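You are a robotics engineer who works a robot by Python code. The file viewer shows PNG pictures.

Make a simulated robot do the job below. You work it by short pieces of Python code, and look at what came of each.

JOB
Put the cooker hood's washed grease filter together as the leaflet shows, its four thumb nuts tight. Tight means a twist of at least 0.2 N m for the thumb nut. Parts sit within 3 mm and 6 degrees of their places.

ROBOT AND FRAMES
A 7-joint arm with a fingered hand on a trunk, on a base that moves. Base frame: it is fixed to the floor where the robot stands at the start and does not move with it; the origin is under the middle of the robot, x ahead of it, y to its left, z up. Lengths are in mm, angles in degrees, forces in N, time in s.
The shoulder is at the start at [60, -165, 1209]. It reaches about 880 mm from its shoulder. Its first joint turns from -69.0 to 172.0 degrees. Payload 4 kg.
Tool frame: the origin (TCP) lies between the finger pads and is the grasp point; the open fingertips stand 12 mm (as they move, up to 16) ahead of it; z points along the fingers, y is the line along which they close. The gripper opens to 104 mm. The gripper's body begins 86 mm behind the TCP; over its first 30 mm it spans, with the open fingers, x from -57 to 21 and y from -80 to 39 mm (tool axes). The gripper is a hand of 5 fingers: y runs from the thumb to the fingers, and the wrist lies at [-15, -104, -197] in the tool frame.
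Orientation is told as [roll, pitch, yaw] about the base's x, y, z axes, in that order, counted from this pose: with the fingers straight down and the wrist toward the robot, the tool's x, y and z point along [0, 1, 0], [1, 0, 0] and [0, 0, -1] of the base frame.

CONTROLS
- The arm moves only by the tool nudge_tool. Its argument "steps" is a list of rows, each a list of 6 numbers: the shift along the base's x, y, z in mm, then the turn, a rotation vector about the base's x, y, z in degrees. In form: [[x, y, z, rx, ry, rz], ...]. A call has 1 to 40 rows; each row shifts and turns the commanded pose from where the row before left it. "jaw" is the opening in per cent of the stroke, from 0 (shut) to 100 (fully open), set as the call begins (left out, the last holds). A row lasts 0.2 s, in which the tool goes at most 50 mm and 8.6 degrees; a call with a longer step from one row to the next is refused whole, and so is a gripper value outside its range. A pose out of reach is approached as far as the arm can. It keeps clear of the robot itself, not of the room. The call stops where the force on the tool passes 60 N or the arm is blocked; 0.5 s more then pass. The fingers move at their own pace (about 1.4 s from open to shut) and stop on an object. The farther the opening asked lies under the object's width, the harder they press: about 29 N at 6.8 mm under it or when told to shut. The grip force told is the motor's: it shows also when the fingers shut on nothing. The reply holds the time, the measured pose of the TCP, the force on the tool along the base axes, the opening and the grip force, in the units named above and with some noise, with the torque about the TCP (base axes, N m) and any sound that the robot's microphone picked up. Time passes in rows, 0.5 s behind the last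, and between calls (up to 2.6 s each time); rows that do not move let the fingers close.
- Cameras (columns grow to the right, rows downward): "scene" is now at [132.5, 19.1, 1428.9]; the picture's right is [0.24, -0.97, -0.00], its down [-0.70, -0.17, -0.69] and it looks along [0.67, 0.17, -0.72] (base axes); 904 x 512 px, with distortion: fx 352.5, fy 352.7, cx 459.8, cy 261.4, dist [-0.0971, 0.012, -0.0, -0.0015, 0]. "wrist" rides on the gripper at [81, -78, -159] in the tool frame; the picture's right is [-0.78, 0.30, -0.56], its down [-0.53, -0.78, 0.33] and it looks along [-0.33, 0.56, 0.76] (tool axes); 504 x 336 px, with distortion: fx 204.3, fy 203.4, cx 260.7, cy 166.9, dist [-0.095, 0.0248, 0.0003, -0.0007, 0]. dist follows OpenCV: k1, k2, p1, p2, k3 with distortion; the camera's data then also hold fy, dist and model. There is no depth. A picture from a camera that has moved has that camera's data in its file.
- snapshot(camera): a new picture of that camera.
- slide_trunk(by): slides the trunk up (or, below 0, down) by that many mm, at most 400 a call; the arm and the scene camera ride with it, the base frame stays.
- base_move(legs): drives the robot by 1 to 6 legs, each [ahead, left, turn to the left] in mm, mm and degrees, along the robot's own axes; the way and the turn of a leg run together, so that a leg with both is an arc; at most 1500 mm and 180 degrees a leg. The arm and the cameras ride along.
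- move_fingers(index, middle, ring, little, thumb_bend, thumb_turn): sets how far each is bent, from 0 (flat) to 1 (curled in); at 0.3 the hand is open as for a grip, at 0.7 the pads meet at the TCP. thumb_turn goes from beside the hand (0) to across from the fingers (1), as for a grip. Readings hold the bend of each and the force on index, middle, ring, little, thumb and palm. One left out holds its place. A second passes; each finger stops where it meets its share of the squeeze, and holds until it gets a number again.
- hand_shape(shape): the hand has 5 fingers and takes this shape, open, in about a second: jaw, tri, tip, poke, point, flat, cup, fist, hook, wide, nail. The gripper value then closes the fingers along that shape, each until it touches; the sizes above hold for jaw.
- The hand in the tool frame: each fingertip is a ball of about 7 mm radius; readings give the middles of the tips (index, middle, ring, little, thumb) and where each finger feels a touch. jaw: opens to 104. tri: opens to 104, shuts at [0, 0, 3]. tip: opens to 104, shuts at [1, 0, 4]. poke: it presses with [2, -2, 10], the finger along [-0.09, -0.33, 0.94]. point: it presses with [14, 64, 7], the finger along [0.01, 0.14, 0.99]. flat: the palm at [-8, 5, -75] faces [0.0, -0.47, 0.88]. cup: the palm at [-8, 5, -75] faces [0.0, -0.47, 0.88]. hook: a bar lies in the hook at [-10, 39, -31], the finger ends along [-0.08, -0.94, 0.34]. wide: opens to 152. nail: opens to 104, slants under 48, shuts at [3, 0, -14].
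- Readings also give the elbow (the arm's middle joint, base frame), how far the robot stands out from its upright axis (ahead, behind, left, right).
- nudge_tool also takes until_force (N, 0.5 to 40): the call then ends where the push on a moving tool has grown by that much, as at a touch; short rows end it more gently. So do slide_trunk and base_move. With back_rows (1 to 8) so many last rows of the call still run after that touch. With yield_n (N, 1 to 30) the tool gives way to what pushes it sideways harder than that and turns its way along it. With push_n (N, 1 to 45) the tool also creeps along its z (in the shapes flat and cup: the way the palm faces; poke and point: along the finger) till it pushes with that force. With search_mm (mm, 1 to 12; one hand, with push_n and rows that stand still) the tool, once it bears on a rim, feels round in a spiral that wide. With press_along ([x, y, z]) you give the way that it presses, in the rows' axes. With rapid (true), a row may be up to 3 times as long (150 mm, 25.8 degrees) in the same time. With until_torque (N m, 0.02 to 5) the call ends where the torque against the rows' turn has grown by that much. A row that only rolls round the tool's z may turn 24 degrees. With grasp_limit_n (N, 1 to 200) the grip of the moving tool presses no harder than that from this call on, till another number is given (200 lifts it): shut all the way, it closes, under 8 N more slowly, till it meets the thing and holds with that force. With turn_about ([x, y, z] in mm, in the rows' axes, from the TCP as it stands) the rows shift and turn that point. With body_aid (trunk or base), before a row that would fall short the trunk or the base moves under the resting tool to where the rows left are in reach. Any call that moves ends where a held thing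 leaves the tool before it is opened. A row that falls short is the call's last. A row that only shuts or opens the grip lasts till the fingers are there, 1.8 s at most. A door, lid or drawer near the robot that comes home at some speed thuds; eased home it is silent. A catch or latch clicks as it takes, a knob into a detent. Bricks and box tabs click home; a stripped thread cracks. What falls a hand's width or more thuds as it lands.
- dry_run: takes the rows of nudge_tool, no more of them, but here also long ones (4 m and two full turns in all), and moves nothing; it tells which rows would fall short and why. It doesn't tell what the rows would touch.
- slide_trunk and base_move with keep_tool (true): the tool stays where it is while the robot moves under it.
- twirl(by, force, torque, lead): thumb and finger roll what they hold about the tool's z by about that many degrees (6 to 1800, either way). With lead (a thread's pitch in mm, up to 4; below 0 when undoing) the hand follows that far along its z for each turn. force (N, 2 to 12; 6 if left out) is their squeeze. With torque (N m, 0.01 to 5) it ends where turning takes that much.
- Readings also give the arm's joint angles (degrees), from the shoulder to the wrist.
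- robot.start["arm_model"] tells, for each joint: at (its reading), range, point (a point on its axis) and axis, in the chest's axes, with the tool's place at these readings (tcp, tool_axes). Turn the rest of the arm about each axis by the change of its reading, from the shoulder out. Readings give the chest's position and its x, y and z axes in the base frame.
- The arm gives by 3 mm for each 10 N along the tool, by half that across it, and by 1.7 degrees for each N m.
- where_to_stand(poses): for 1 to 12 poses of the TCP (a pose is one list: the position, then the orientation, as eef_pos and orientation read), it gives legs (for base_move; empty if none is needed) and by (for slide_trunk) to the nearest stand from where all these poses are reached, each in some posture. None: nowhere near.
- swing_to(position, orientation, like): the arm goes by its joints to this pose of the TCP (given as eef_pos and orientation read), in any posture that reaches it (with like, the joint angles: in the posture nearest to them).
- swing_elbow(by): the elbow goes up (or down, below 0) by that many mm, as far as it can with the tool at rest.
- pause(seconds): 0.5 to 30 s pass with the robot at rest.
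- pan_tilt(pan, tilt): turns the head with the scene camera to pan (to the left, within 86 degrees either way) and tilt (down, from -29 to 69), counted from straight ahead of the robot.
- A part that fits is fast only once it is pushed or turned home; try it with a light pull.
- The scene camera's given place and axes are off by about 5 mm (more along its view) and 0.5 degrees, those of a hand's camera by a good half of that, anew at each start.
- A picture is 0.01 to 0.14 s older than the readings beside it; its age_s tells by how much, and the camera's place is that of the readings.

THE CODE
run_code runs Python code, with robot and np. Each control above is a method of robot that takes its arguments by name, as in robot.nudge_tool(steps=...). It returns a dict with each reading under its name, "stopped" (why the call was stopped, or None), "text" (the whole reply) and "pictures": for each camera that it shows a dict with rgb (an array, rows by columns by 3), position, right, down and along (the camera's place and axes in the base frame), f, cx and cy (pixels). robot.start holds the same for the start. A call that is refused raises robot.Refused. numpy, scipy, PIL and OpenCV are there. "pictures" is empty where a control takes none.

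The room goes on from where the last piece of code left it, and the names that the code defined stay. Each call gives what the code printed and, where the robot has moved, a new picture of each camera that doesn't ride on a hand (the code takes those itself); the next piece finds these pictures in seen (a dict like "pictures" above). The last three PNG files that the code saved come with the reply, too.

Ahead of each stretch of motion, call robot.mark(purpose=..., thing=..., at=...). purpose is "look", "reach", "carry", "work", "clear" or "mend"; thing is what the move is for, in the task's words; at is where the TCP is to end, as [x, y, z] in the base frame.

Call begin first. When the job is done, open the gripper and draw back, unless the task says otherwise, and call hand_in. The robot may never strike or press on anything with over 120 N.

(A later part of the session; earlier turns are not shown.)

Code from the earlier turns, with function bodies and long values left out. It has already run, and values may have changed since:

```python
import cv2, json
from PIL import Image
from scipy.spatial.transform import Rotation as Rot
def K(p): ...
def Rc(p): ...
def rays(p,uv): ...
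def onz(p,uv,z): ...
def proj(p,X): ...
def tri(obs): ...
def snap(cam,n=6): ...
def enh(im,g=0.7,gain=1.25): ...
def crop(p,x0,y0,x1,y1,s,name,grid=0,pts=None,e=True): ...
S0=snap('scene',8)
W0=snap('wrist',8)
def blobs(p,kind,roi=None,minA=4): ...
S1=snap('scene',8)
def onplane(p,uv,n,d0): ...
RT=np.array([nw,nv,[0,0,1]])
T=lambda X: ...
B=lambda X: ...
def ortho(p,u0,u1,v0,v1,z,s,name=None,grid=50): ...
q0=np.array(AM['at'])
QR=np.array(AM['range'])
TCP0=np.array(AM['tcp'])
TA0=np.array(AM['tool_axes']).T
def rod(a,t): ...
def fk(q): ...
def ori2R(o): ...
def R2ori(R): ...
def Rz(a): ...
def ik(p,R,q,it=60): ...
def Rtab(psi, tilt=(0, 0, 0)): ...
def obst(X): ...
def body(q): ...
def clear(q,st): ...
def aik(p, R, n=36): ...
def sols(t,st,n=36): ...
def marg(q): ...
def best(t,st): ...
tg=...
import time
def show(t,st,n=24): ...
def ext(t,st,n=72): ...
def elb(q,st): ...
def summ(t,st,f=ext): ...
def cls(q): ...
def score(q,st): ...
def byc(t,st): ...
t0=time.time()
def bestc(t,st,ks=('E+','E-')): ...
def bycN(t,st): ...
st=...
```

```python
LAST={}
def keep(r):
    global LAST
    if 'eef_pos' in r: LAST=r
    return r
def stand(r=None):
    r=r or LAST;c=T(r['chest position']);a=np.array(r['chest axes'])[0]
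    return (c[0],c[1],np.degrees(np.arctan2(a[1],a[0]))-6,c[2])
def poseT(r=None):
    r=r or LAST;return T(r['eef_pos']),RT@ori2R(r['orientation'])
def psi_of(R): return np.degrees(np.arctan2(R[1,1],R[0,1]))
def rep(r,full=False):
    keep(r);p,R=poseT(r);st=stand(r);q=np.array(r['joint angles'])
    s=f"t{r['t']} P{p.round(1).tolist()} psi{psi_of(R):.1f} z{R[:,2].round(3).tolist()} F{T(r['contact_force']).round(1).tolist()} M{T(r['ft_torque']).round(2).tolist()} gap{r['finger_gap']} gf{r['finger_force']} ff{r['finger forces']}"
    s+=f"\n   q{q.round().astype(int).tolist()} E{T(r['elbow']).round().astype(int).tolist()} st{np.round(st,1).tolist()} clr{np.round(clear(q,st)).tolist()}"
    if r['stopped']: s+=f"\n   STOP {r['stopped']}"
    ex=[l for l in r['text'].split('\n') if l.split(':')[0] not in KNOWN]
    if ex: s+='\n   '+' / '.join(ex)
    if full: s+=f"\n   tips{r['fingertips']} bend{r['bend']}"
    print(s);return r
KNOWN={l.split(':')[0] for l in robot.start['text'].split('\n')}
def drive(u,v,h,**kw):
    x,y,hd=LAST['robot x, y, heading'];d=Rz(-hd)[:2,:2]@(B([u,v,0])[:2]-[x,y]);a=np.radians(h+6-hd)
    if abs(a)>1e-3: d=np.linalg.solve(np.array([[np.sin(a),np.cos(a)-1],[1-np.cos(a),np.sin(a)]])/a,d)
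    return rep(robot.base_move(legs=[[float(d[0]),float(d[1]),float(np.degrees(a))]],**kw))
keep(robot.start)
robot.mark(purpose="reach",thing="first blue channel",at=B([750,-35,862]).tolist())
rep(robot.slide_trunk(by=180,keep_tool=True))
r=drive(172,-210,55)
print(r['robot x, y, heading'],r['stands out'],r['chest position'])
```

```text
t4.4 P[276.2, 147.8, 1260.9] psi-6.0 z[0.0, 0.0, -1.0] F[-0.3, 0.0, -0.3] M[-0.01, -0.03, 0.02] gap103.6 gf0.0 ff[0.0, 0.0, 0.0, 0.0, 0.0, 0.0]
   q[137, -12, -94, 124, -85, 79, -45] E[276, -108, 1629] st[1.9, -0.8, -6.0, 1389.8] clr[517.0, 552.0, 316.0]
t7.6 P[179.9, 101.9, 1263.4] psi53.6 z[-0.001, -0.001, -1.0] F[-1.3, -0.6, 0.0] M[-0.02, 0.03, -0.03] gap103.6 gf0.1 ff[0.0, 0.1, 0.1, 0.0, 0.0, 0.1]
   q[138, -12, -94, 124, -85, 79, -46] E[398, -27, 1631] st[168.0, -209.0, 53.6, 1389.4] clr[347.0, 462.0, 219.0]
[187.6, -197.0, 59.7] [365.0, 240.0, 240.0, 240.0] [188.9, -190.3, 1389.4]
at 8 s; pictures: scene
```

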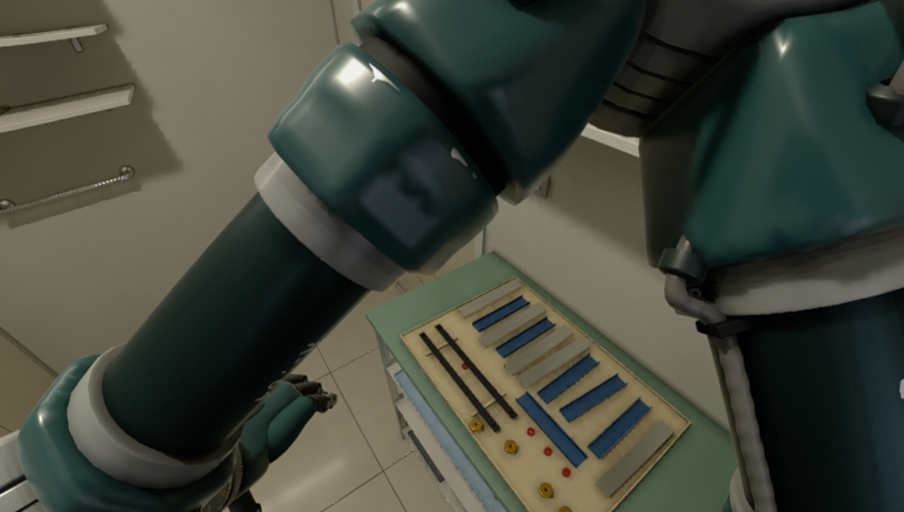

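```python
S2=snap('scene',8);W2=snap('wrist',6)
print(T(S2['position']).round())
for z in (1430,1450): print(z,T(onz(S2,[(584,134),(637,156),(590,124),(637,140)],z)).round().tolist())
for nm,S,roi in(('S0',S0,(300,270,560,305)),('S1',S1,(250,330,480,370)),('S2',S2,(440,350,600,480))):
    a=[b for b in blobs(S,'red',roi,15)]
    print(nm,[T(onz(S,[b[0]],856))[0,:2].round(1).tolist() for b in a])
ortho(S2,420,960,-420,520,855,1.8,'a.png');crop(W2,0,0,504,336,2,'b.png',grid=50);crop(S2,540,90,680,210,6,'c.png',grid=20)
for i in range(4):
    r=robot.snapshot(camera='wrist');print(r.get('robot x, y, heading'),r.get('chest position'),r.get('eef_pos'),r.get('orientation'),r['pictures']['wrist']['position'])
```

```text
[ 250.  -98. 1618.]
1430 [[724.0, 223.0, 1430.0], [719.0, 126.0, 1430.0], [774.0, 249.0, 1430.0], [777.0, 161.0, 1430.0]]
1450 [[674.0, 189.0, 1450.0], [669.0, 102.0, 1450.0], [718.0, 212.0, 1450.0], [721.0, 134.0, 1450.0]]
S0 [[564.3, 303.4], [580.5, 82.2], [579.3, 29.4], [578.0, -23.2]]
S1 [[566.6, 302.9], [582.9, 81.9], [581.5, 29.0], [580.3, -24.4]]
S2 [[559.7, 307.0], [575.9, 85.8], [574.6, 32.4], [573.7, -20.7]]
None None None None [  59.5   94.5 1422.8]
None None None None [  59.5   94.5 1422.8]
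None None None None [  59.5   94.5 1422.8]
None None None None [  59.5   94.5 1422.8]
at 8 s; pictures: a.png, b.png, c.png
```

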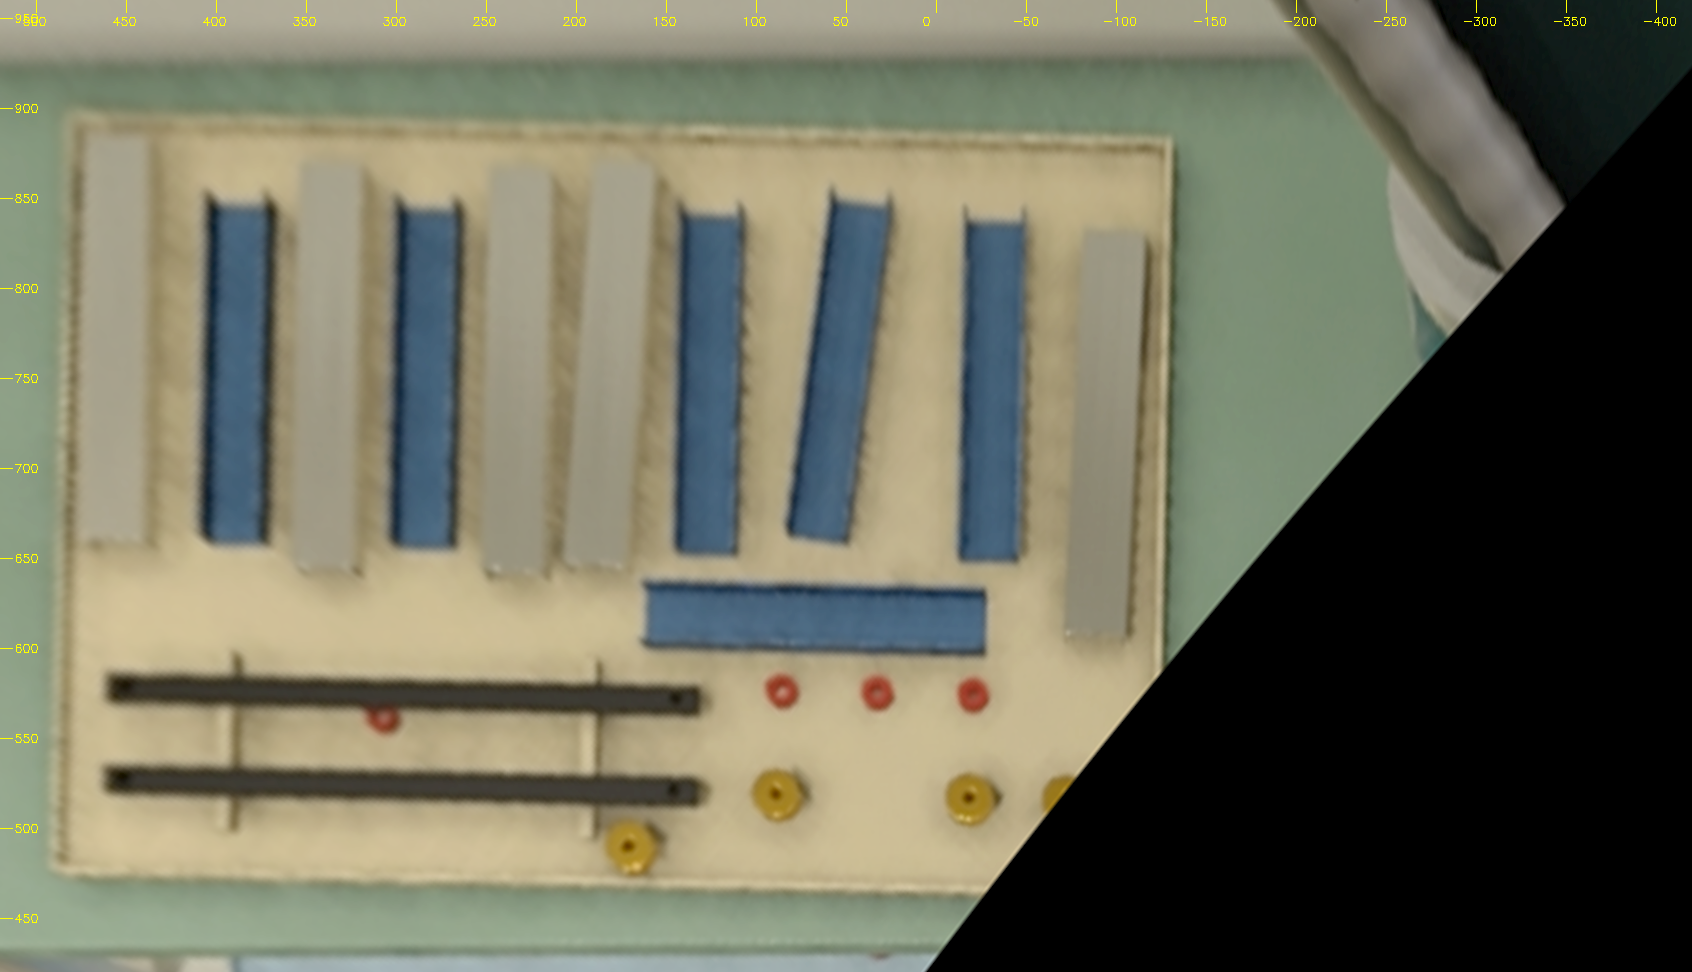

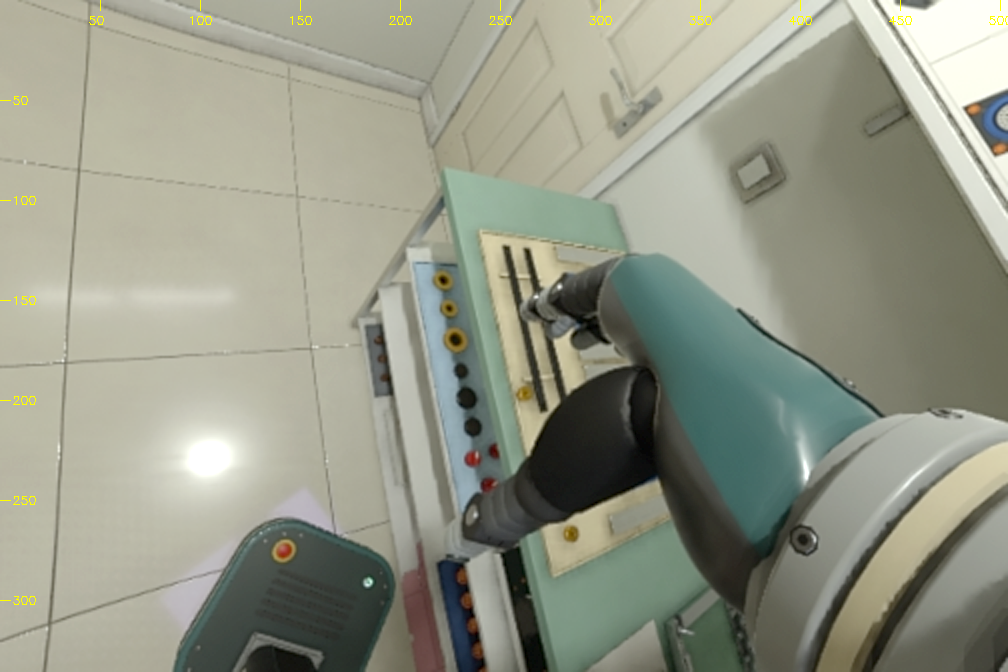

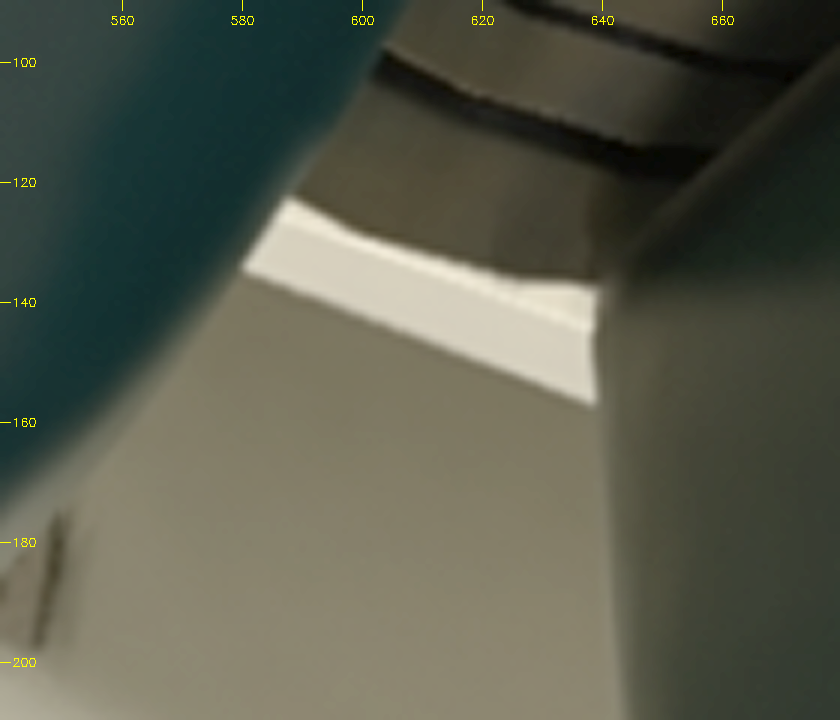

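```python
SHELF_U=715;WALL=968
def simik(p,R,q):
    q=np.array(q,float)
    for k in range(30):
        x,Rr,P,A=fk(q)
        e=np.r_[p-x,200*Rot.from_matrix(R@Rr.T).as_rotvec()]
        if np.linalg.norm(e)<.1: return q,True
        J=np.r_[np.cross(A,x-P).T,200*A.T];w=np.ones(7)
        for _ in range(3):
            Jw=J*w;dq=np.degrees(w*(Jw.T@np.linalg.solve(Jw@Jw.T+25*np.eye(6),e)))
            bad=((q+dq>QR[:,1])|(q+dq<QR[:,0]))&(w>0)
            if not bad.any(): break
            w[bad]=0
        q=np.clip(q+dq*min(1,15/np.abs(dq).max()),QR[:,0],QR[:,1])
    return q,False
q=q0.copy()
for z in np.linspace(0,-183,12): q,ok=simik(TCP0+[0,0,z],TA0,q)
print(q.round())
from scipy.spatial.transform import Slerp
def path(p0,R0_,wps,step=40,rstep=7.5,blend=30,ease=True):
    # wps: list of (p, R); returns dense poses with rounded corners, paced by step/rstep
    Ps=[np.array(p0,float)];Rs=[R0_];S=[0]
    for p,R in wps:
        p=np.array(p,float);R=Rs[-1] if R is None else R
        d=max(np.linalg.norm(p-Ps[-1])/step,np.degrees(Rot.from_matrix(R@Rs[-1].T).magnitude())/rstep,1e-3)
        Ps.append(p);Rs.append(R);S.append(S[-1]+d)
    S=np.array(S);Ps=np.array(Ps);sl=Slerp(S,Rot.from_matrix(np.array(Rs)))
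    f=lambda s:np.array([np.interp(s,S,Ps[:,i]) for i in range(3)]).T
    L=S[-1]
    if ease and L>1.5:
        n=int(np.ceil(L+1.2));w=np.ones(n);w[0]=.45;w[-1]=.35
    else: n=max(1,int(np.ceil(L)));w=np.ones(n)
    ss=np.cumsum(w)/w.sum()*L;out=[]
    for s in ss:
        b=min(blend/step,s,L-s)
        out.append((f(np.linspace(s-b,s+b,9)).mean(0),sl(min(s,L)).as_matrix()))
    return out
def rows_of(p0,R0_,ps):
    rows=[]
    for p,R in ps:
        rows.append(np.r_[B(p-p0),B(np.degrees(Rot.from_matrix(R@R0_.T).as_rotvec()))].round(3).tolist());p0,R0_=p,R
    return rows
def simpath(ps,q=None,st=None,every=0):
    st=st or stand();q=np.array(LAST['joint angles']) if q is None else q;u,v,h,z=st;cl=[];okk=True
    for i,(p,R) in enumerate(ps):
        q,ok=simik(Rz(-h)@(p-[u,v,z]),Rz(-h)@R,q);okk&=ok;c=clear(q,st);cl.append(c+[marg(q)])
        if every and i%every==0: print('  ',i,p.round().tolist(),q.round().astype(int).tolist(),elb(q,st).round().tolist(),np.round(c).tolist(),ok)
    return q,np.min(cl,0).round(),okk
p,R=poseT()
ps=path(p,R,[([480,30,1090],Rtab(-15)),([742,-30,950],Rtab(-91))])
q,c,ok=simpath(ps,every=3);print(q.round(),c,ok,len(ps))
ps2=path(*ps[-1],[([742,-30,865],None),([742,-30,920],None),([800,-250,930],None),([800,-550,930],None),([800,-550,870],None)])
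print(simpath(ps2,q,every=3))
print(robot.dry_run(steps=rows_of(p,R,ps))['text'])
```

```text
[137. -12. -94. 124. -85.  79. -45.]
   0 [194.0, 99.0, 1255.0] [137, -11, -96, 126, -85, 79, -43] [404.0, -29.0, 1630.0] [347.0, 462.0, 287.0] True
   3 [290.0, 76.0, 1200.0] [133, -6, -110, 133, -86, 78, -24] [437.0, -27.0, 1616.0] [347.0, 462.0, 258.0] True
   6 [386.0, 53.0, 1144.0] [128, -1, -127, 134, -91, 75, -10] [484.0, -26.0, 1587.0] [344.0, 426.0, 204.0] True
   9 [480.0, 30.0, 1090.0] [121, 8, -143, 129, -94, 72, -3] [541.0, -40.0, 1549.0] [267.0, 369.0, 136.0] True
   12 [557.0, 12.0, 1049.0] [112, 22, -145, 118, -93, 77, -2] [608.0, -84.0, 1492.0] [225.0, 302.0, 52.0] True
   15 [632.0, -5.0, 1009.0] [105, 30, -146, 102, -87, 77, -3] [639.0, -119.0, 1449.0] [206.0, 271.0, 18.0] True
   18 [708.0, -22.0, 968.0] [96, 34, -145, 80, -77, 77, -7] [651.0, -134.0, 1404.0] [206.0, 162.0, 9.0] True
[  91.   34. -144.   68.  -71.   79.  -10.] [203. 114.   8.   0.] True 21
   0 [742.0, -30.0, 933.0] [88, 33, -143, 65, -71, 78, -11] [649.0, -130.0, 1363.0] [219.0, 114.0, 33.0] True
   3 [743.0, -35.0, 908.0] [84, 32, -143, 62, -71, 76, -12] [645.0, -126.0, 1345.0] [220.0, 112.0, 48.0] True
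   6 [770.0, -136.0, 925.0] [90, 48, -145, 75, -81, 73, -12] [672.0, -214.0, 1372.0] [148.0, 86.0, 11.0] True
   9 [798.0, -248.0, 930.0] [92, 63, -147, 79, -91, 71, -17] [672.0, -306.0, 1379.0] [129.0, 58.0, 5.0] True
   12 [800.0, -364.0, 930.0] [94, 80, -147, 83, -103, 70, -24] [645.0, -401.0, 1378.0] [99.0, 56.0, 27.0] True
   15 [800.0, -480.0, 930.0] [95, 94, -147, 79, -110, 66, -35] [602.0, -470.0, 1372.0] [89.0, 56.0, 67.0] True
   18 [800.0, -550.0, 884.0] [71, 84, -147, 65, -92, 44, -40] [628.0, -430.0, 1359.0] [75.0, 56.0, 51.0] True
(array([  66.00063807,   80.87800227, -146.79329749,   62.46908344,  -87.68783927,   41.16712502,  -40.54887701]), array([73., 56.,  3.,  0.]), True)
every row is in reach
fingertips at the last pose, as now bent (base frame): [[751.0, -11.0, 946.0], [735.0, -13.0, 945.0], [718.0, -14.0, 949.0], [702.0, -14.0, 968.0], [735.0, 106.0, 947.0]]
at 8 s; pictures: scene
```

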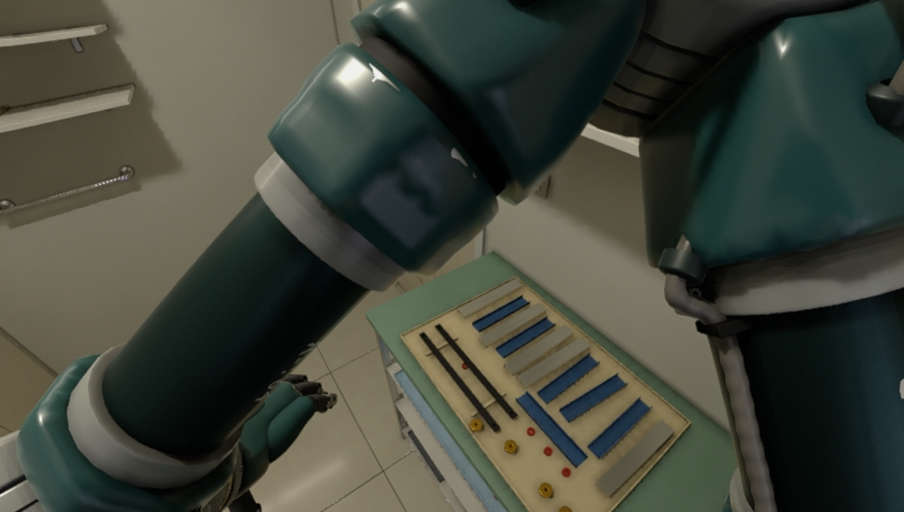

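```python
def jpath(q1,q2,st,n=12):
    return np.min([clear(q1+(q2-q1)*t,st) for t in np.linspace(0,1,n)],0).round()
st=stand();qn=np.array(LAST['joint angles']);pre=(np.array([742,-30,940.]),Rtab(-91))
ps2=path(*pre,[([742,-30,865],None),([742,-30,920],None),([800,-250,930],None),([800,-555,930],None),([800,-555,870],None)])
for q in sols(pre,st,36):
    if q[2]<-60 and q[1]<90 and q[5]>0 and q[4]<0:
        q2,c,ok=simpath(ps2,q);print(q.round().astype(int),elb(q,st).round(),jpath(qn,q,st),'->',q2.round().astype(int),c,ok)
```

```text
[  90   33 -144   66  -70   78  -11] [ 650. -130. 1372.] [218. 113.  23.] -> [  65   81 -147   62  -87   41  -41] [72. 56.  4.  0.] True
[  85   37 -134   66  -79   83   -9] [ 656. -152. 1353.] [216. 113.  24.] -> [  65   81 -147   62  -87   41  -41] [72. 56.  8.  0.] True
[  80   40 -122   66  -87   88   -8] [ 659. -171. 1332.] [193. 113.  26.] -> [  61   82 -141   62  -89   42  -41] [72. 56. 26.  6.] True
[  74   43 -109   66  -95   94   -9] [ 658. -187. 1309.] [165. 113.  31.] -> [  55   83 -133   62  -91   43  -41] [70. 56. 41. 14.] True
[  66   44  -96   66 -104  100   -9] [ 653. -201. 1284.] [136. 113.  40.] -> [  42   84 -117   62  -94   45  -41] [68. 56. 51. 17.] True
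[  59   44  -82   66 -113  105  -11] [ 646. -210. 1259.] [108. 113.  49.] -> [  29   84 -100   62  -96   47  -42] [66. 56. 54. 12.] True
[  52   42  -69   66 -122  110  -14] [ 635. -217. 1233.] [ 82. 113.  61.] -> [ 14  84 -84  62 -99  48 -42] [64. 56. 52.  7.] True
at 8 s; pictures: none, as the robot has not moved
```

```python
def swing(p,R,like):
    return rep(robot.swing_to(position=B(p).tolist(),orientation=R2ori(RT.T@R).tolist(),like=[float(x) for x in like]))
robot.mark(purpose="reach",thing="first blue channel",at=B([742,-30,865]).tolist())
r=robot.hand_shape(shape='tri');print(r['fingertips'],r['bend'])
r=swing([742,-30,940],Rtab(-91),[72,43,-106,66,-97,95,-9])
W3=snap('wrist',6)
crop(W3,0,0,504,336,3,'a.png',grid=20)
ortho(W3,560,940,-200,200,853,3,'b.png');
```

```text
[[8.8, 58.4, 3.0], [-9.1, 58.5, 3.8], [-24.2, -6.6, -52.8], [-37.6, -8.2, -56.8], [0.3, -58.9, 2.3]] [0.31, 0.3, 0.93, 0.93, 0.3, 0.97]
t12.1 P[741.7, -30.4, 942.0] psi-91.1 z[-0.002, 0.004, -1.0] F[0.2, -0.0, 0.3] M[-0.01, 0.0, -0.03] gap101.7 gf0.1 ff[0.1, 0.0, 0.1, 0.0, 0.0, 0.0]
   q[72, 43, -105, 68, -98, 96, -8] E[657, -192, 1302] st[173.2, -209.8, 53.6, 1390.4] clr[158.0, 113.0, 74.0]
at 12 s; pictures: scene, a.png, b.png
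```

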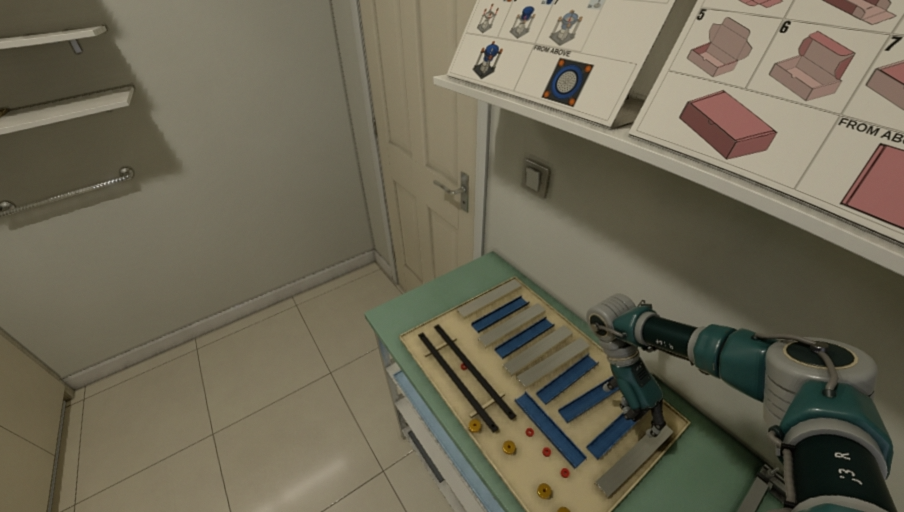

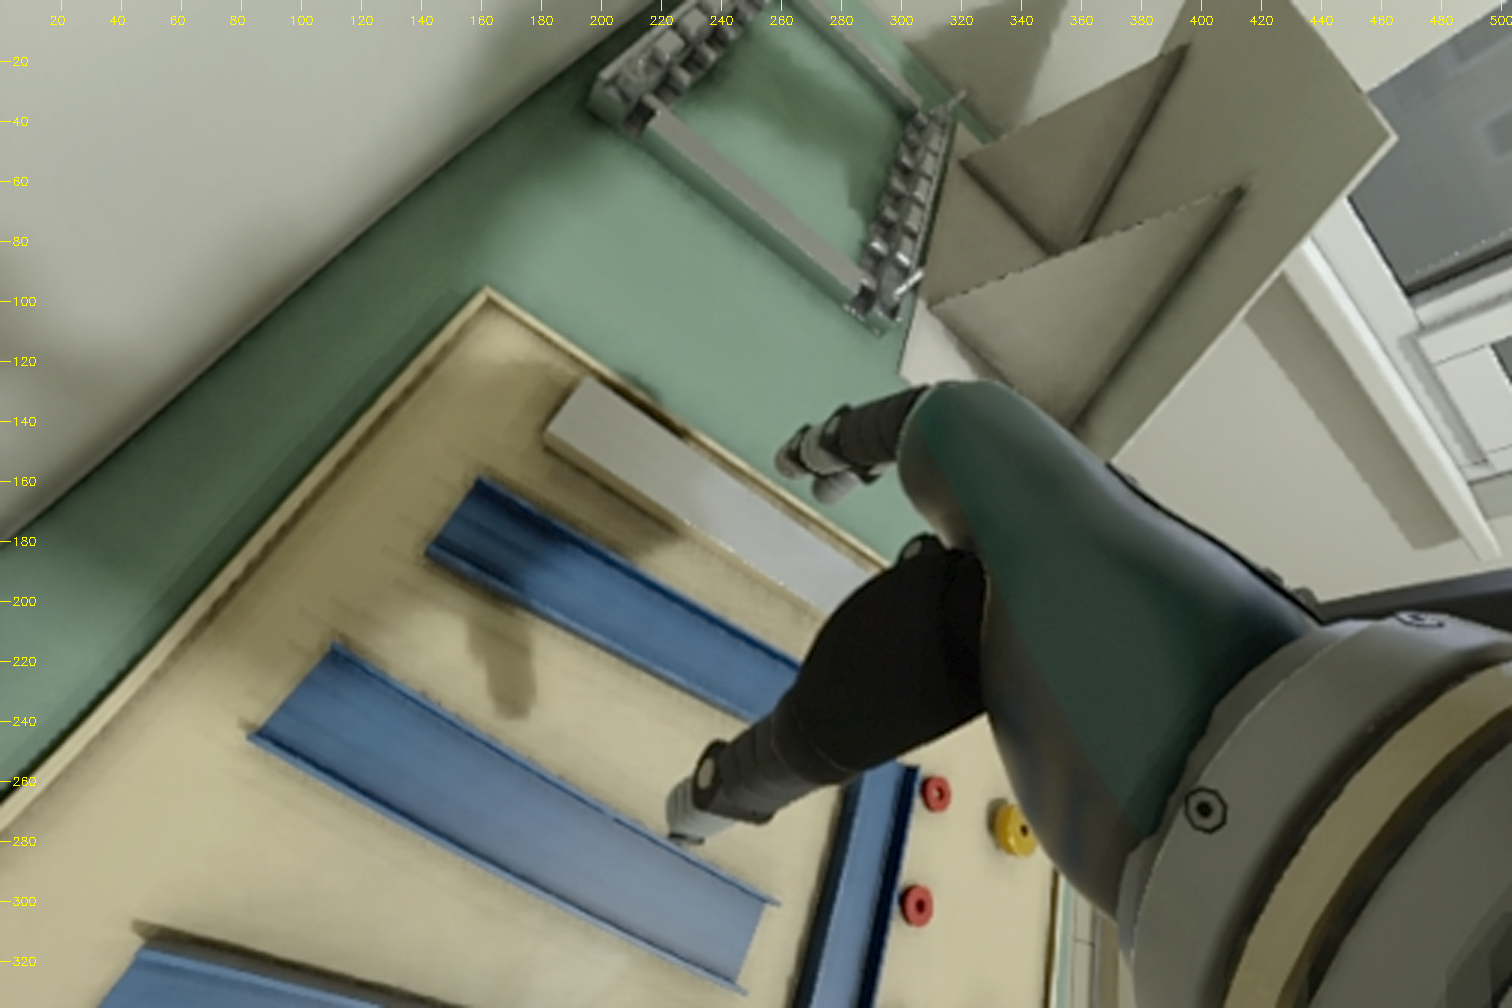

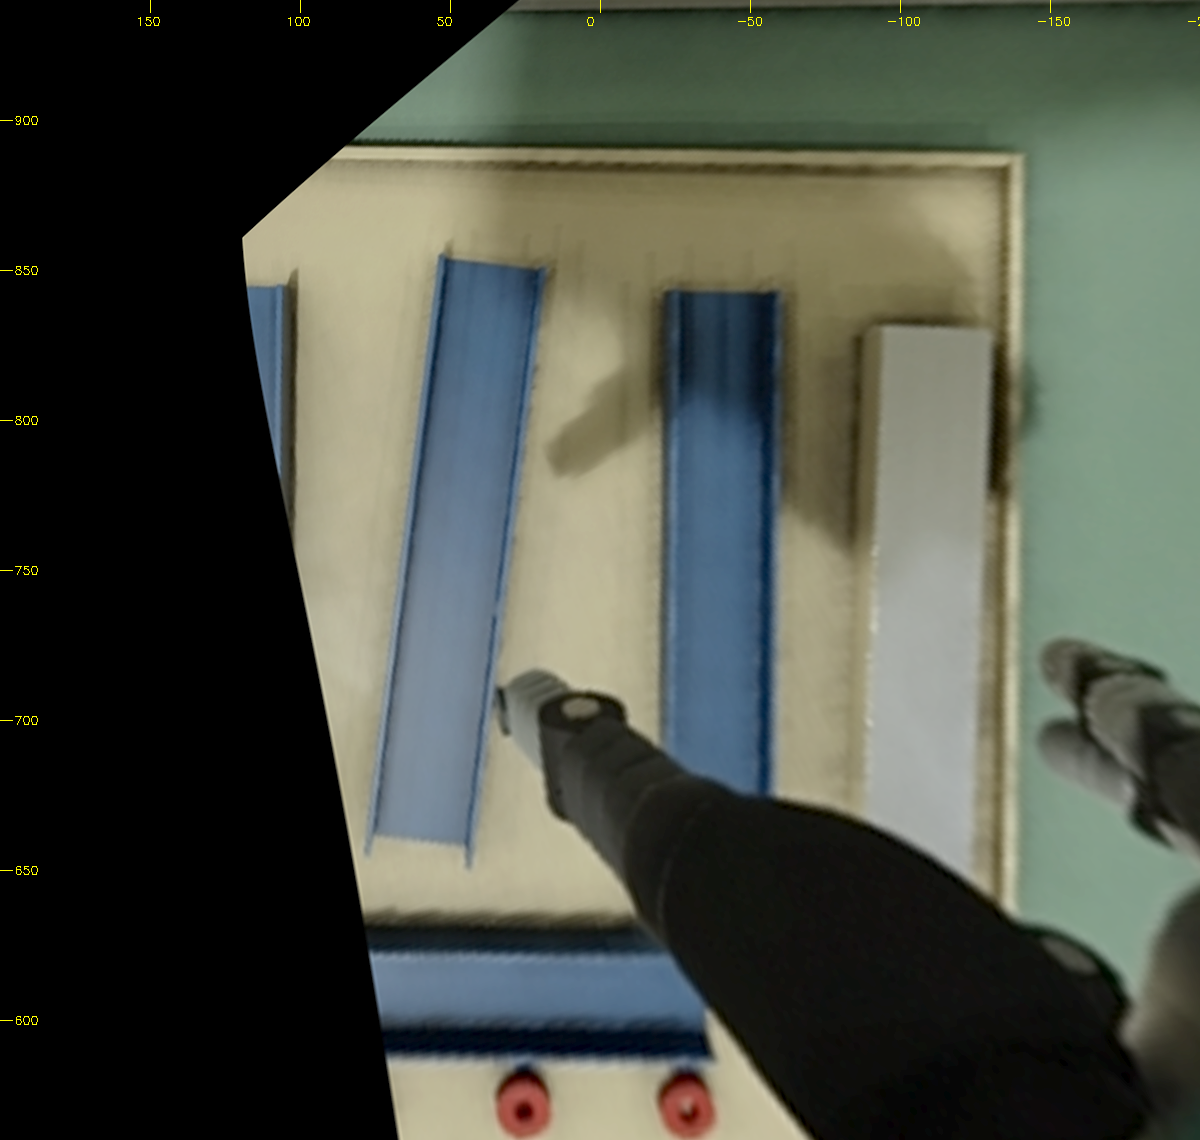

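```python
from scipy.optimize import least_squares
from scipy import ndimage as ndi
S3=snap('scene',6)
CAL={'wrist':np.zeros(6),'scene':np.zeros(6)}
def camT(p,cal=None):
    k='wrist' if p['f']<300 else 'scene';c=(cal or CAL)[k];R=RT@Rc(p)
    return T(p['position'])+R@c[:3],R@Rot.from_rotvec(np.radians(c[3:])).as_matrix()
def pin(p,X,cam=None):   # table points -> ideal pinhole px
    o,R=cam or camT(p);c=(np.array(X,float).reshape(-1,3)-o)@R
    return np.c_[p['f']*c[:,0]/c[:,2],p['fy']*c[:,1]/c[:,2]]
def dis(p,xy):
    x=xy[:,0]/p['f'];y=xy[:,1]/p['fy'];k1,k2,p1,p2,k3=p['dist'];r2=x*x+y*y;g=1+k1*r2+k2*r2**2+k3*r2**3
    return np.c_[p['f']*(x*g+2*p1*x*y+p2*(r2+2*x*x))+p['cx'],p['fy']*(y*g+p1*(r2+2*y*y)+2*p2*x*y)+p['cy']]
def und(p,uv):
    n=cv2.undistortPointsIter(np.array(uv,float).reshape(-1,1,2),K(p),np.array(p['dist'],float),None,None,(3,50,1e-9)).reshape(-1,2)
    return n*[p['f'],p['fy']]
def prj(p,X): return dis(p,pin(p,X))
def back(p,uv,z):
    o,R=camT(p);n=und(p,uv)/[p['f'],p['fy']];d=np.c_[n,np.ones(len(n))]@R.T
    return o+d*((z-o[2])/d[:,2])[:,None]
def triT(obs):
    A=np.zeros((3,3));b=np.zeros(3)
    for p,uv in obs:
        o,R=camT(p);n=und(p,[uv])[0]/[p['f'],p['fy']];d=R@np.r_[n,1];d/=np.linalg.norm(d);M=np.eye(3)-np.outer(d,d);A+=M;b+=M@o
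    X=np.linalg.solve(A,b);return X.round(1),[np.round(prj(p,X)[0]-uv,1).tolist() for p,uv in obs]
def ortho(p,u0,u1,v0,v1,z,s,name=None,grid=20,pts=None):
    us=np.arange(u1,u0,-1/s);vs=np.arange(v1,v0,-1/s);V,U=np.meshgrid(vs,us)
    uv=prj(p,np.c_[U.ravel(),V.ravel(),np.full(U.size,z)]).astype(np.float32)
    im=enh(cv2.remap(p['rgb'],uv[:,0].reshape(U.shape),uv[:,1].reshape(U.shape),cv2.INTER_CUBIC))
    if grid:
        for u in range(int(np.ceil(u0/grid))*grid,int(u1),grid):
            a=int(round((u1-u)*s));cv2.line(im,(0,a),(12,a),(255,255,0),1);cv2.putText(im,str(u),(14,a+4),0,.4,(255,255,0),1)
        for v in range(int(np.ceil(v0/grid))*grid,int(v1),grid):
            a=int(round((v1-v)*s));cv2.line(im,(a,0),(a,12),(255,255,0),1);cv2.putText(im,str(v),(a-14,25),0,.4,(255,255,0),1)
    if pts is not None:
        for u,v in pts: cv2.drawMarker(im,(int(round((v1-v)*s)),int(round((u1-u)*s))),(255,0,255),cv2.MARKER_CROSS,9,1)
    if name: Image.fromarray(im).save(name)
    return im
CUBE=np.array([[i,j,k] for i in(0,1) for j in(0,1) for k in(0,1)],float)
def box(x0,x1,y0,y1,z0,z1): return CUBE*[x1-x0,y1-y0,z1-z0]+[x0,y0,z0]
def blueM(L,W,H,t=1.5): return [box(-L/2,L/2,-W/2,W/2,0,t),box(-L/2,L/2,-W/2,-W/2+t,0,H),box(-L/2,L/2,W/2-t,W/2,0,H)]
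def place(M,pos,R): return [b@R.T+pos for b in M]
def sdist(p,Ms,pts,cam=None):
    out=np.full(len(pts),1e9)
    for b in Ms:
        xy=pin(p,b,cam);h=xy[cv2.convexHull(xy.astype(np.float32),returnPoints=False)[:,0]]
        e=np.roll(h,-1,0)-h;n=np.c_[e[:,1],-e[:,0]];n/=np.linalg.norm(n,axis=1)[:,None]+1e-12
        if np.mean(np.sum((h-h.mean(0))*n,1))<0: n=-n
        out=np.minimum(out,(pts@n.T-np.sum(h*n,1)).max(1))
    return out
def bluepts(p):
    im=p['rgbf'];r,g,b=im[...,0],im[...,1],im[...,2]
    idx=(b-r)/(b+r+10);m=((idx>0.04)&(b>g*0.98)).astype(np.uint8)
    cs,_=cv2.findContours(m,cv2.RETR_LIST,cv2.CHAIN_APPROX_NONE);cs=[c[:,0] for c in cs if len(c)>25]
    if not cs: return np.zeros((0,2))
    P=np.vstack(cs).astype(float);sm=ndi.gaussian_filter(m.astype(float),1.3);gy,gx=np.gradient(sm)
    n=-np.c_[gx[P[:,1].astype(int),P[:,0].astype(int)],gy[P[:,1].astype(int),P[:,0].astype(int)]];l=np.linalg.norm(n,axis=1);P=P[l>.1];n=n[l>.1]/l[l>.1,None]
    ts=np.arange(-2,3.6,.25);Q=P[:,None]+n[:,None]*ts[None,:,None]
    f=lambda a:ndi.map_coordinates(a,[Q[...,1],Q[...,0]],order=1)
    pr=f(r-b);lum=f(r);lo=pr[:,:6].min(1);hi=pr[:,-6:].max(1);out=[]
    for i in range(len(P)):
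        if hi[i]-lo[i]<25 or lum[i,-1]<35: continue
        mid=(lo[i]+hi[i])/2;j=np.where((pr[i,:-1]<mid)&(pr[i,1:]>=mid))[0]
        if len(j): j=j[-1];out.append(P[i]+n[i]*(ts[j]+.25*(mid-pr[i,j])/(pr[i,j+1]-pr[i,j])))
    out=np.array(out);H,W=m.shape;out=out[(out[:,0]>3)&(out[:,1]>3)&(out[:,0]<W-4)&(out[:,1]<H-4)]
    return und(p,out)
BL=np.array([[752,388,-1],[750,283,-1],[747,124,-1],[755,49,-7.5],[745,-33,-1],[616,66,88.5]],float)
dims=np.array([188,34,10,853.]);views=[S0,S1,S2,S3,W0,W2,W3];BP=[bluepts(p) for p in views]
def bm(i,BL,dims): return place(blueM(*dims[:3]),[BL[i,0],BL[i,1],dims[3]],Rz(BL[i,2]))
def unpack(x): return x[:18].reshape(6,3),x[18:22],{'wrist':x[22:28],'scene':x[28:34]},x[34:36]
x=np.r_[BL.ravel(),dims,np.zeros(14)]
for thr in (5,2.5,1.2):
    bl,dm,cal,dil=unpack(x);asg=[]
    for p,pts in zip(views,BP):
        cam=camT(p,cal);D=np.array([sdist(p,bm(i,bl,dm),pts,cam) for i in range(6)]);k=np.abs(D).argmin(0);ok=np.abs(D).min(0)<thr
        asg.append([pts[ok&(k==i)] for i in range(6)])
    def res(x):
        bl,dm,cal,dil=unpack(x);o=[];Ms=[bm(i,bl,dm) for i in range(6)]
        for p,a in zip(views,asg):
            cam=camT(p,cal);o+=[sdist(p,Ms[i],a[i],cam)-dil[int(p['f']>300)] for i in range(6) if len(a[i])]
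        return np.r_[np.concatenate(o),cal['wrist']/[3,3,3,.3,.3,.3],cal['scene']/[5,5,6,.5,.5,.5],dil*3]
    s=least_squares(res,x,loss='soft_l1',f_scale=.3,max_nfev=15,diff_step=None,x_scale=1);x=s.x
bl,dm,cal,dil=unpack(x);print(bl.round(1),dm.round(1),{k:v.round(2) for k,v in cal.items()},dil.round(2),np.median(np.abs(s.fun)),[sum(map(len,a)) for a in asg])
print(np.sqrt(np.diag(np.linalg.inv(s.jac.T@s.jac)))[18:].round(2)*.3)
```

```text
[[747.4 380.9  -1. ]
 [745.5 276.7  -0.6]
 [743.  120.6  -0.9]
 [750.8  49.1  -7.3]
 [740.7 -35.4  -1. ]
 [612.6  61.9  88.9]] [190.8  35.3   9.8 866.7] {'wrist': array([11.26,  2.61, -3.99,  0.1 , -0.3 ,  0.47]), 'scene': array([ 2.64, -3.83, -8.53, -0.05, -0.14, -0.22])} [-0.56 -0.69] 0.13435099681152496 [720, 760, 745, 689, 478, 0, 677]
[0.207 0.045 0.123 1.452 1.329 0.558 0.777 0.036 0.051 0.039 0.375 0.933 0.66  0.03  0.039 0.027 0.018 0.015]
at 12 s; pictures: none, as the robot has not moved
```

```python
def rob(r,s=.3): return np.sign(r)*np.sqrt(2*s*s*(np.sqrt(1+(r/s)**2)-1))
def cen(p,X,kind,rad):
    uv=prj(p,X)[0];x0,y0=np.round(uv).astype(int);im=p['rgbf'][y0-rad:y0+rad+1,x0-rad:x0+rad+1];r,g,b=im[...,0],im[...,1],im[...,2]
    w=(r-g*1.1) if kind=='red' else (g-b*1.35)
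    w=cv2.resize(w,None,fx=4,fy=4,interpolation=cv2.INTER_CUBIC);m=ndi.binary_fill_holes(w>0.5*(np.percentile(w,97)+np.percentile(w,20)))
    l,n=ndi.label(m);k=1+np.argmax(ndi.sum(m,l,range(1,n+1)));cy,cx=ndi.center_of_mass(l==k)
    return np.array([x0-rad+(cx+.5)/4-.5,y0-rad+(cy+.5)/4-.5])
PTS=np.array([[578,83,858],[577,30,858],[576,-23,858],[493,168,861],[521,86,861],[519,-20,861],[518,-74,861]],float);kinds=['red']*3+['gold']*4
OB=[]
for p,ids,rad in((S0,range(7),11),(S1,range(7),11),(S2,range(6),11),(S3,range(6),11),(W0,range(7),7),(W2,(3,6),7),(W3,(1,2),12)):
    for i in ids: OB.append((p,i,und(p,[cen(p,PTS[i],kinds[i],rad)])[0]))
def res(x):
    bl,dm,cal,dil=unpack(x);o=[];Ms=[bm(i,bl,dm) for i in range(6)]
    for p,a in zip(views,asg):
        cam=camT(p,cal);o+=[rob(sdist(p,Ms[i],a[i],cam)-dil[int(p['f']>300)])*(1 if p is W3 else .7) for i in range(6) if len(a[i])]
    P=np.c_[x[36:50].reshape(7,2),[x[50]]*3+[x[51]]*4]
    o+=[(pin(p,P[i],camT(p,cal))[0]-uv)/.25 for p,i,uv in OB]
    return np.r_[np.concatenate(o),cal['wrist']/[2,2,2.5,.2,.2,.2],cal['scene']/[3,3,5,.3,.3,.3],dil*3]
x=np.r_[x[:36],PTS[:,:2].ravel(),858,861];s=least_squares(res,x,max_nfev=25);x=s.x
bl,dm,cal,dil=unpack(x);print(bl.round(1),dm.round(1),{k:v.round(2) for k,v in cal.items()},dil.round(2),x[36:].round(1))
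print(np.sqrt(np.diag(np.linalg.inv(s.jac.T@s.jac)))[18:36].round(2));print((s.fun[-14-2*len(OB):-14]*.25).round(1))
CAL=cal
p,R=poseT();tips=np.array(LAST['fingertips'])@R.T+p
raw=proj(W3,B(tips));c=prj(W3,tips);print(raw.round(1),c.round(1))
a=crop(W3,245,130,305,180,10,None,grid=10,pts=list(c[:2]));b=crop(W3,205,245,265,295,10,None,grid=10,pts=[c[4]]);Image.fromarray(np.hstack([a,b])).save('a.png')
crop(W3,185,0,335,120,9,'b.png',grid=10);
```

```text
[[749.7 381.8  -0.9]
 [748.1 277.1  -0.9]
 [745.8 120.5  -0.8]
 [753.7  48.5  -7.3]
 [743.7 -36.1  -0.9]
 [614.8  61.5  89. ]] [191.2  34.8  10.  859. ] {'wrist': array([1.99, 2.28, 0.61, 0.05, 0.23, 0.19]), 'scene': array([ 2.68,  0.14, -6.45, -0.02, -0.09, -0.28])} [-0.4  -0.58] [575.9  80.  575.1  27.  574.2 -26.  486.8 161.2 516.   80.9 514.2 -25.2 513.3 -78.1 860.7 865.1]
[0.53 0.16 0.41 1.68 1.5  1.02 1.21 0.09 0.08 0.08 1.02 1.55 1.04 0.09 0.09 0.05 0.08 0.06]
[-0.   0.1  0.   0.  -0.   0.  -0.1  0.1  0.  -0.  -0.  -0.  -0.  -0.  -0.   0.   0.   0.1  0.  -0.   0.1  0.1 -0.   0.   0.1 -0.   0.  -0.   0.1 -0.  -0.  -0.   0.  -0.   0.1  0.1 -0.   0.  -0.
 -0.  -0.  -0.1  0.  -0.1 -0.  -0.   0.1 -0.  -0.  -0.1 -0.1 -0.   0.1  0.1 -0.   0.   0.   0.1 -0.1 -0.1  0.   0.   0.   0.1  0.1  0.2  0.1 -0.1  0.1 -0.1 -0.  -0.   0.   0. ]
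[[267.6 155.1]
 [279.4 164.1]
 [322.9 215.7]
 [337.6 221.6]
 [234.4 269.7]] [[264.9 153.1]
 [276.8 162.2]
 [319.9 212.9]
 [334.7 218.7]
 [231.3 267.7]]
at 12 s; pictures: a.png, b.png
```

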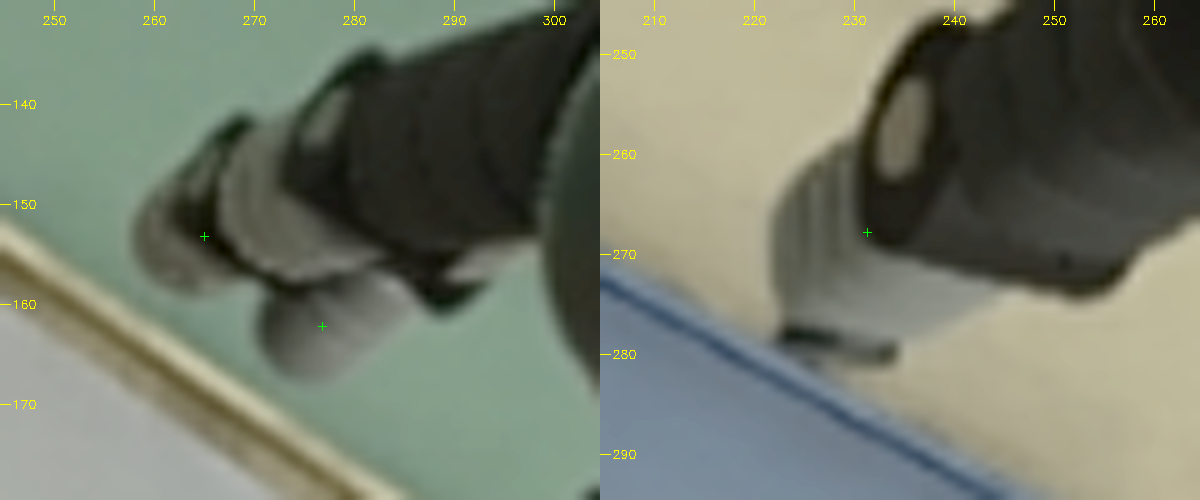

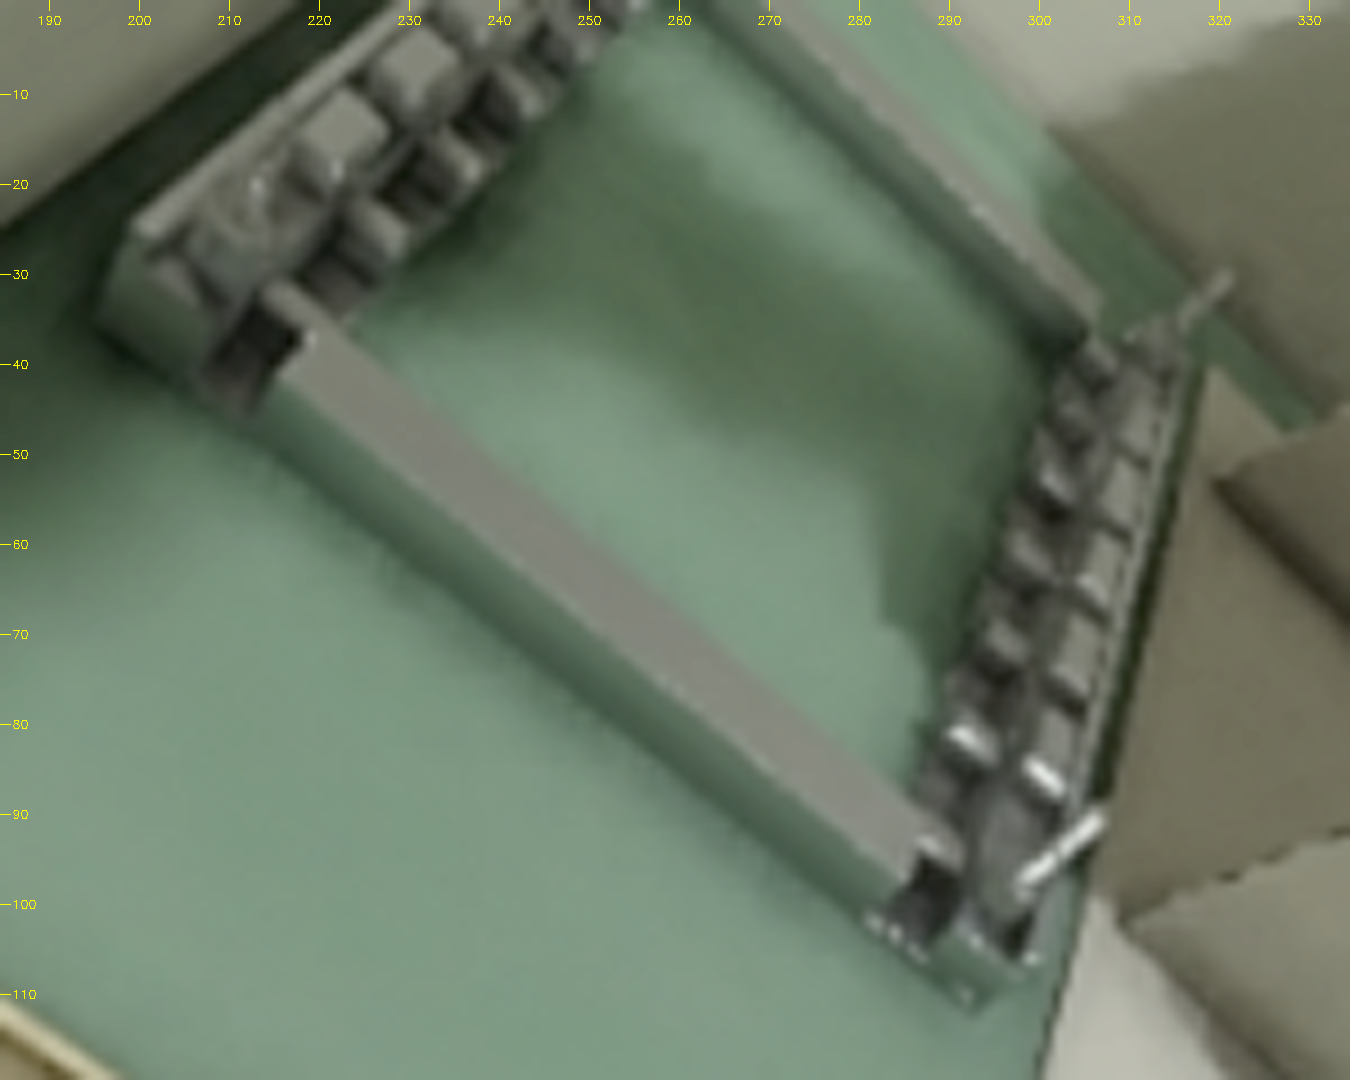

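```python
def go(wps,step=40,rstep=7.5,blend=30,ease=True,minclr=12,hold=0,full=False,frm=None,**kw):
    p,R=frm or poseT();ps=path(p,R,[(w[0],w[1]) for w in wps],step,rstep,blend,ease)
    q,c,ok=simpath(ps)
    if not ok or min(c[0],c[2])<minclr or c[1]<-15: raise RuntimeError(f'plan bad {q.round()} {c} {ok}')
    rows=rows_of(p,R,ps)+[[0]*6]*hold
    return rep(robot.nudge_tool(steps=rows,**kw),full)
def tipsT(r=None):
    r=r or LAST;p,R=poseT(r);return np.array(r['fingertips'])@R.T+p
Rg=Rtab(-90.9)
r=go([([743.7,-36.1,882],Rg)],step=20,jaw=45,hold=1,full=True);print(tipsT().round(1))
W4=snap('wrist',4);crop(W4,80,60,400,330,4,'a.png',grid=20);
```

```text
t13.7 P[743.6, -34.7, 881.3] psi-90.6 z[0.002, -0.002, -1.0] F[1.2, 1.0, 0.2] M[-0.03, 0.01, -0.01] gap45.1 gf0.1 ff[0.0, 0.0, 0.0, 0.0, 0.0, 0.1]
   q[65, 38, -105, 58, -99, 90, -11] E[641, -175, 1271] st[173.1, -209.5, 53.6, 1390.4] clr[136.0, 112.0, 111.0]
   joints allow a turn about the tool's z of: [180.0, -110.0]
   tips[[8.5, 29.1, 4.5], [-8.2, 30.1, 4.3], [-24.7, -6.8, -54.8], [-35.8, -8.4, -61.3], [0.5, -30.2, 2.8]] bend[0.53, 0.53, 0.95, 0.96, 0.53, 1.0]
[[751.8 -63.9 876.9]
 [735.1 -64.7 877. ]
 [718.9 -27.6 936. ]
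 [707.8 -25.8 942.5]
 [744.5  -4.5 878.4]]
at 14 s; pictures: scene, a.png
```

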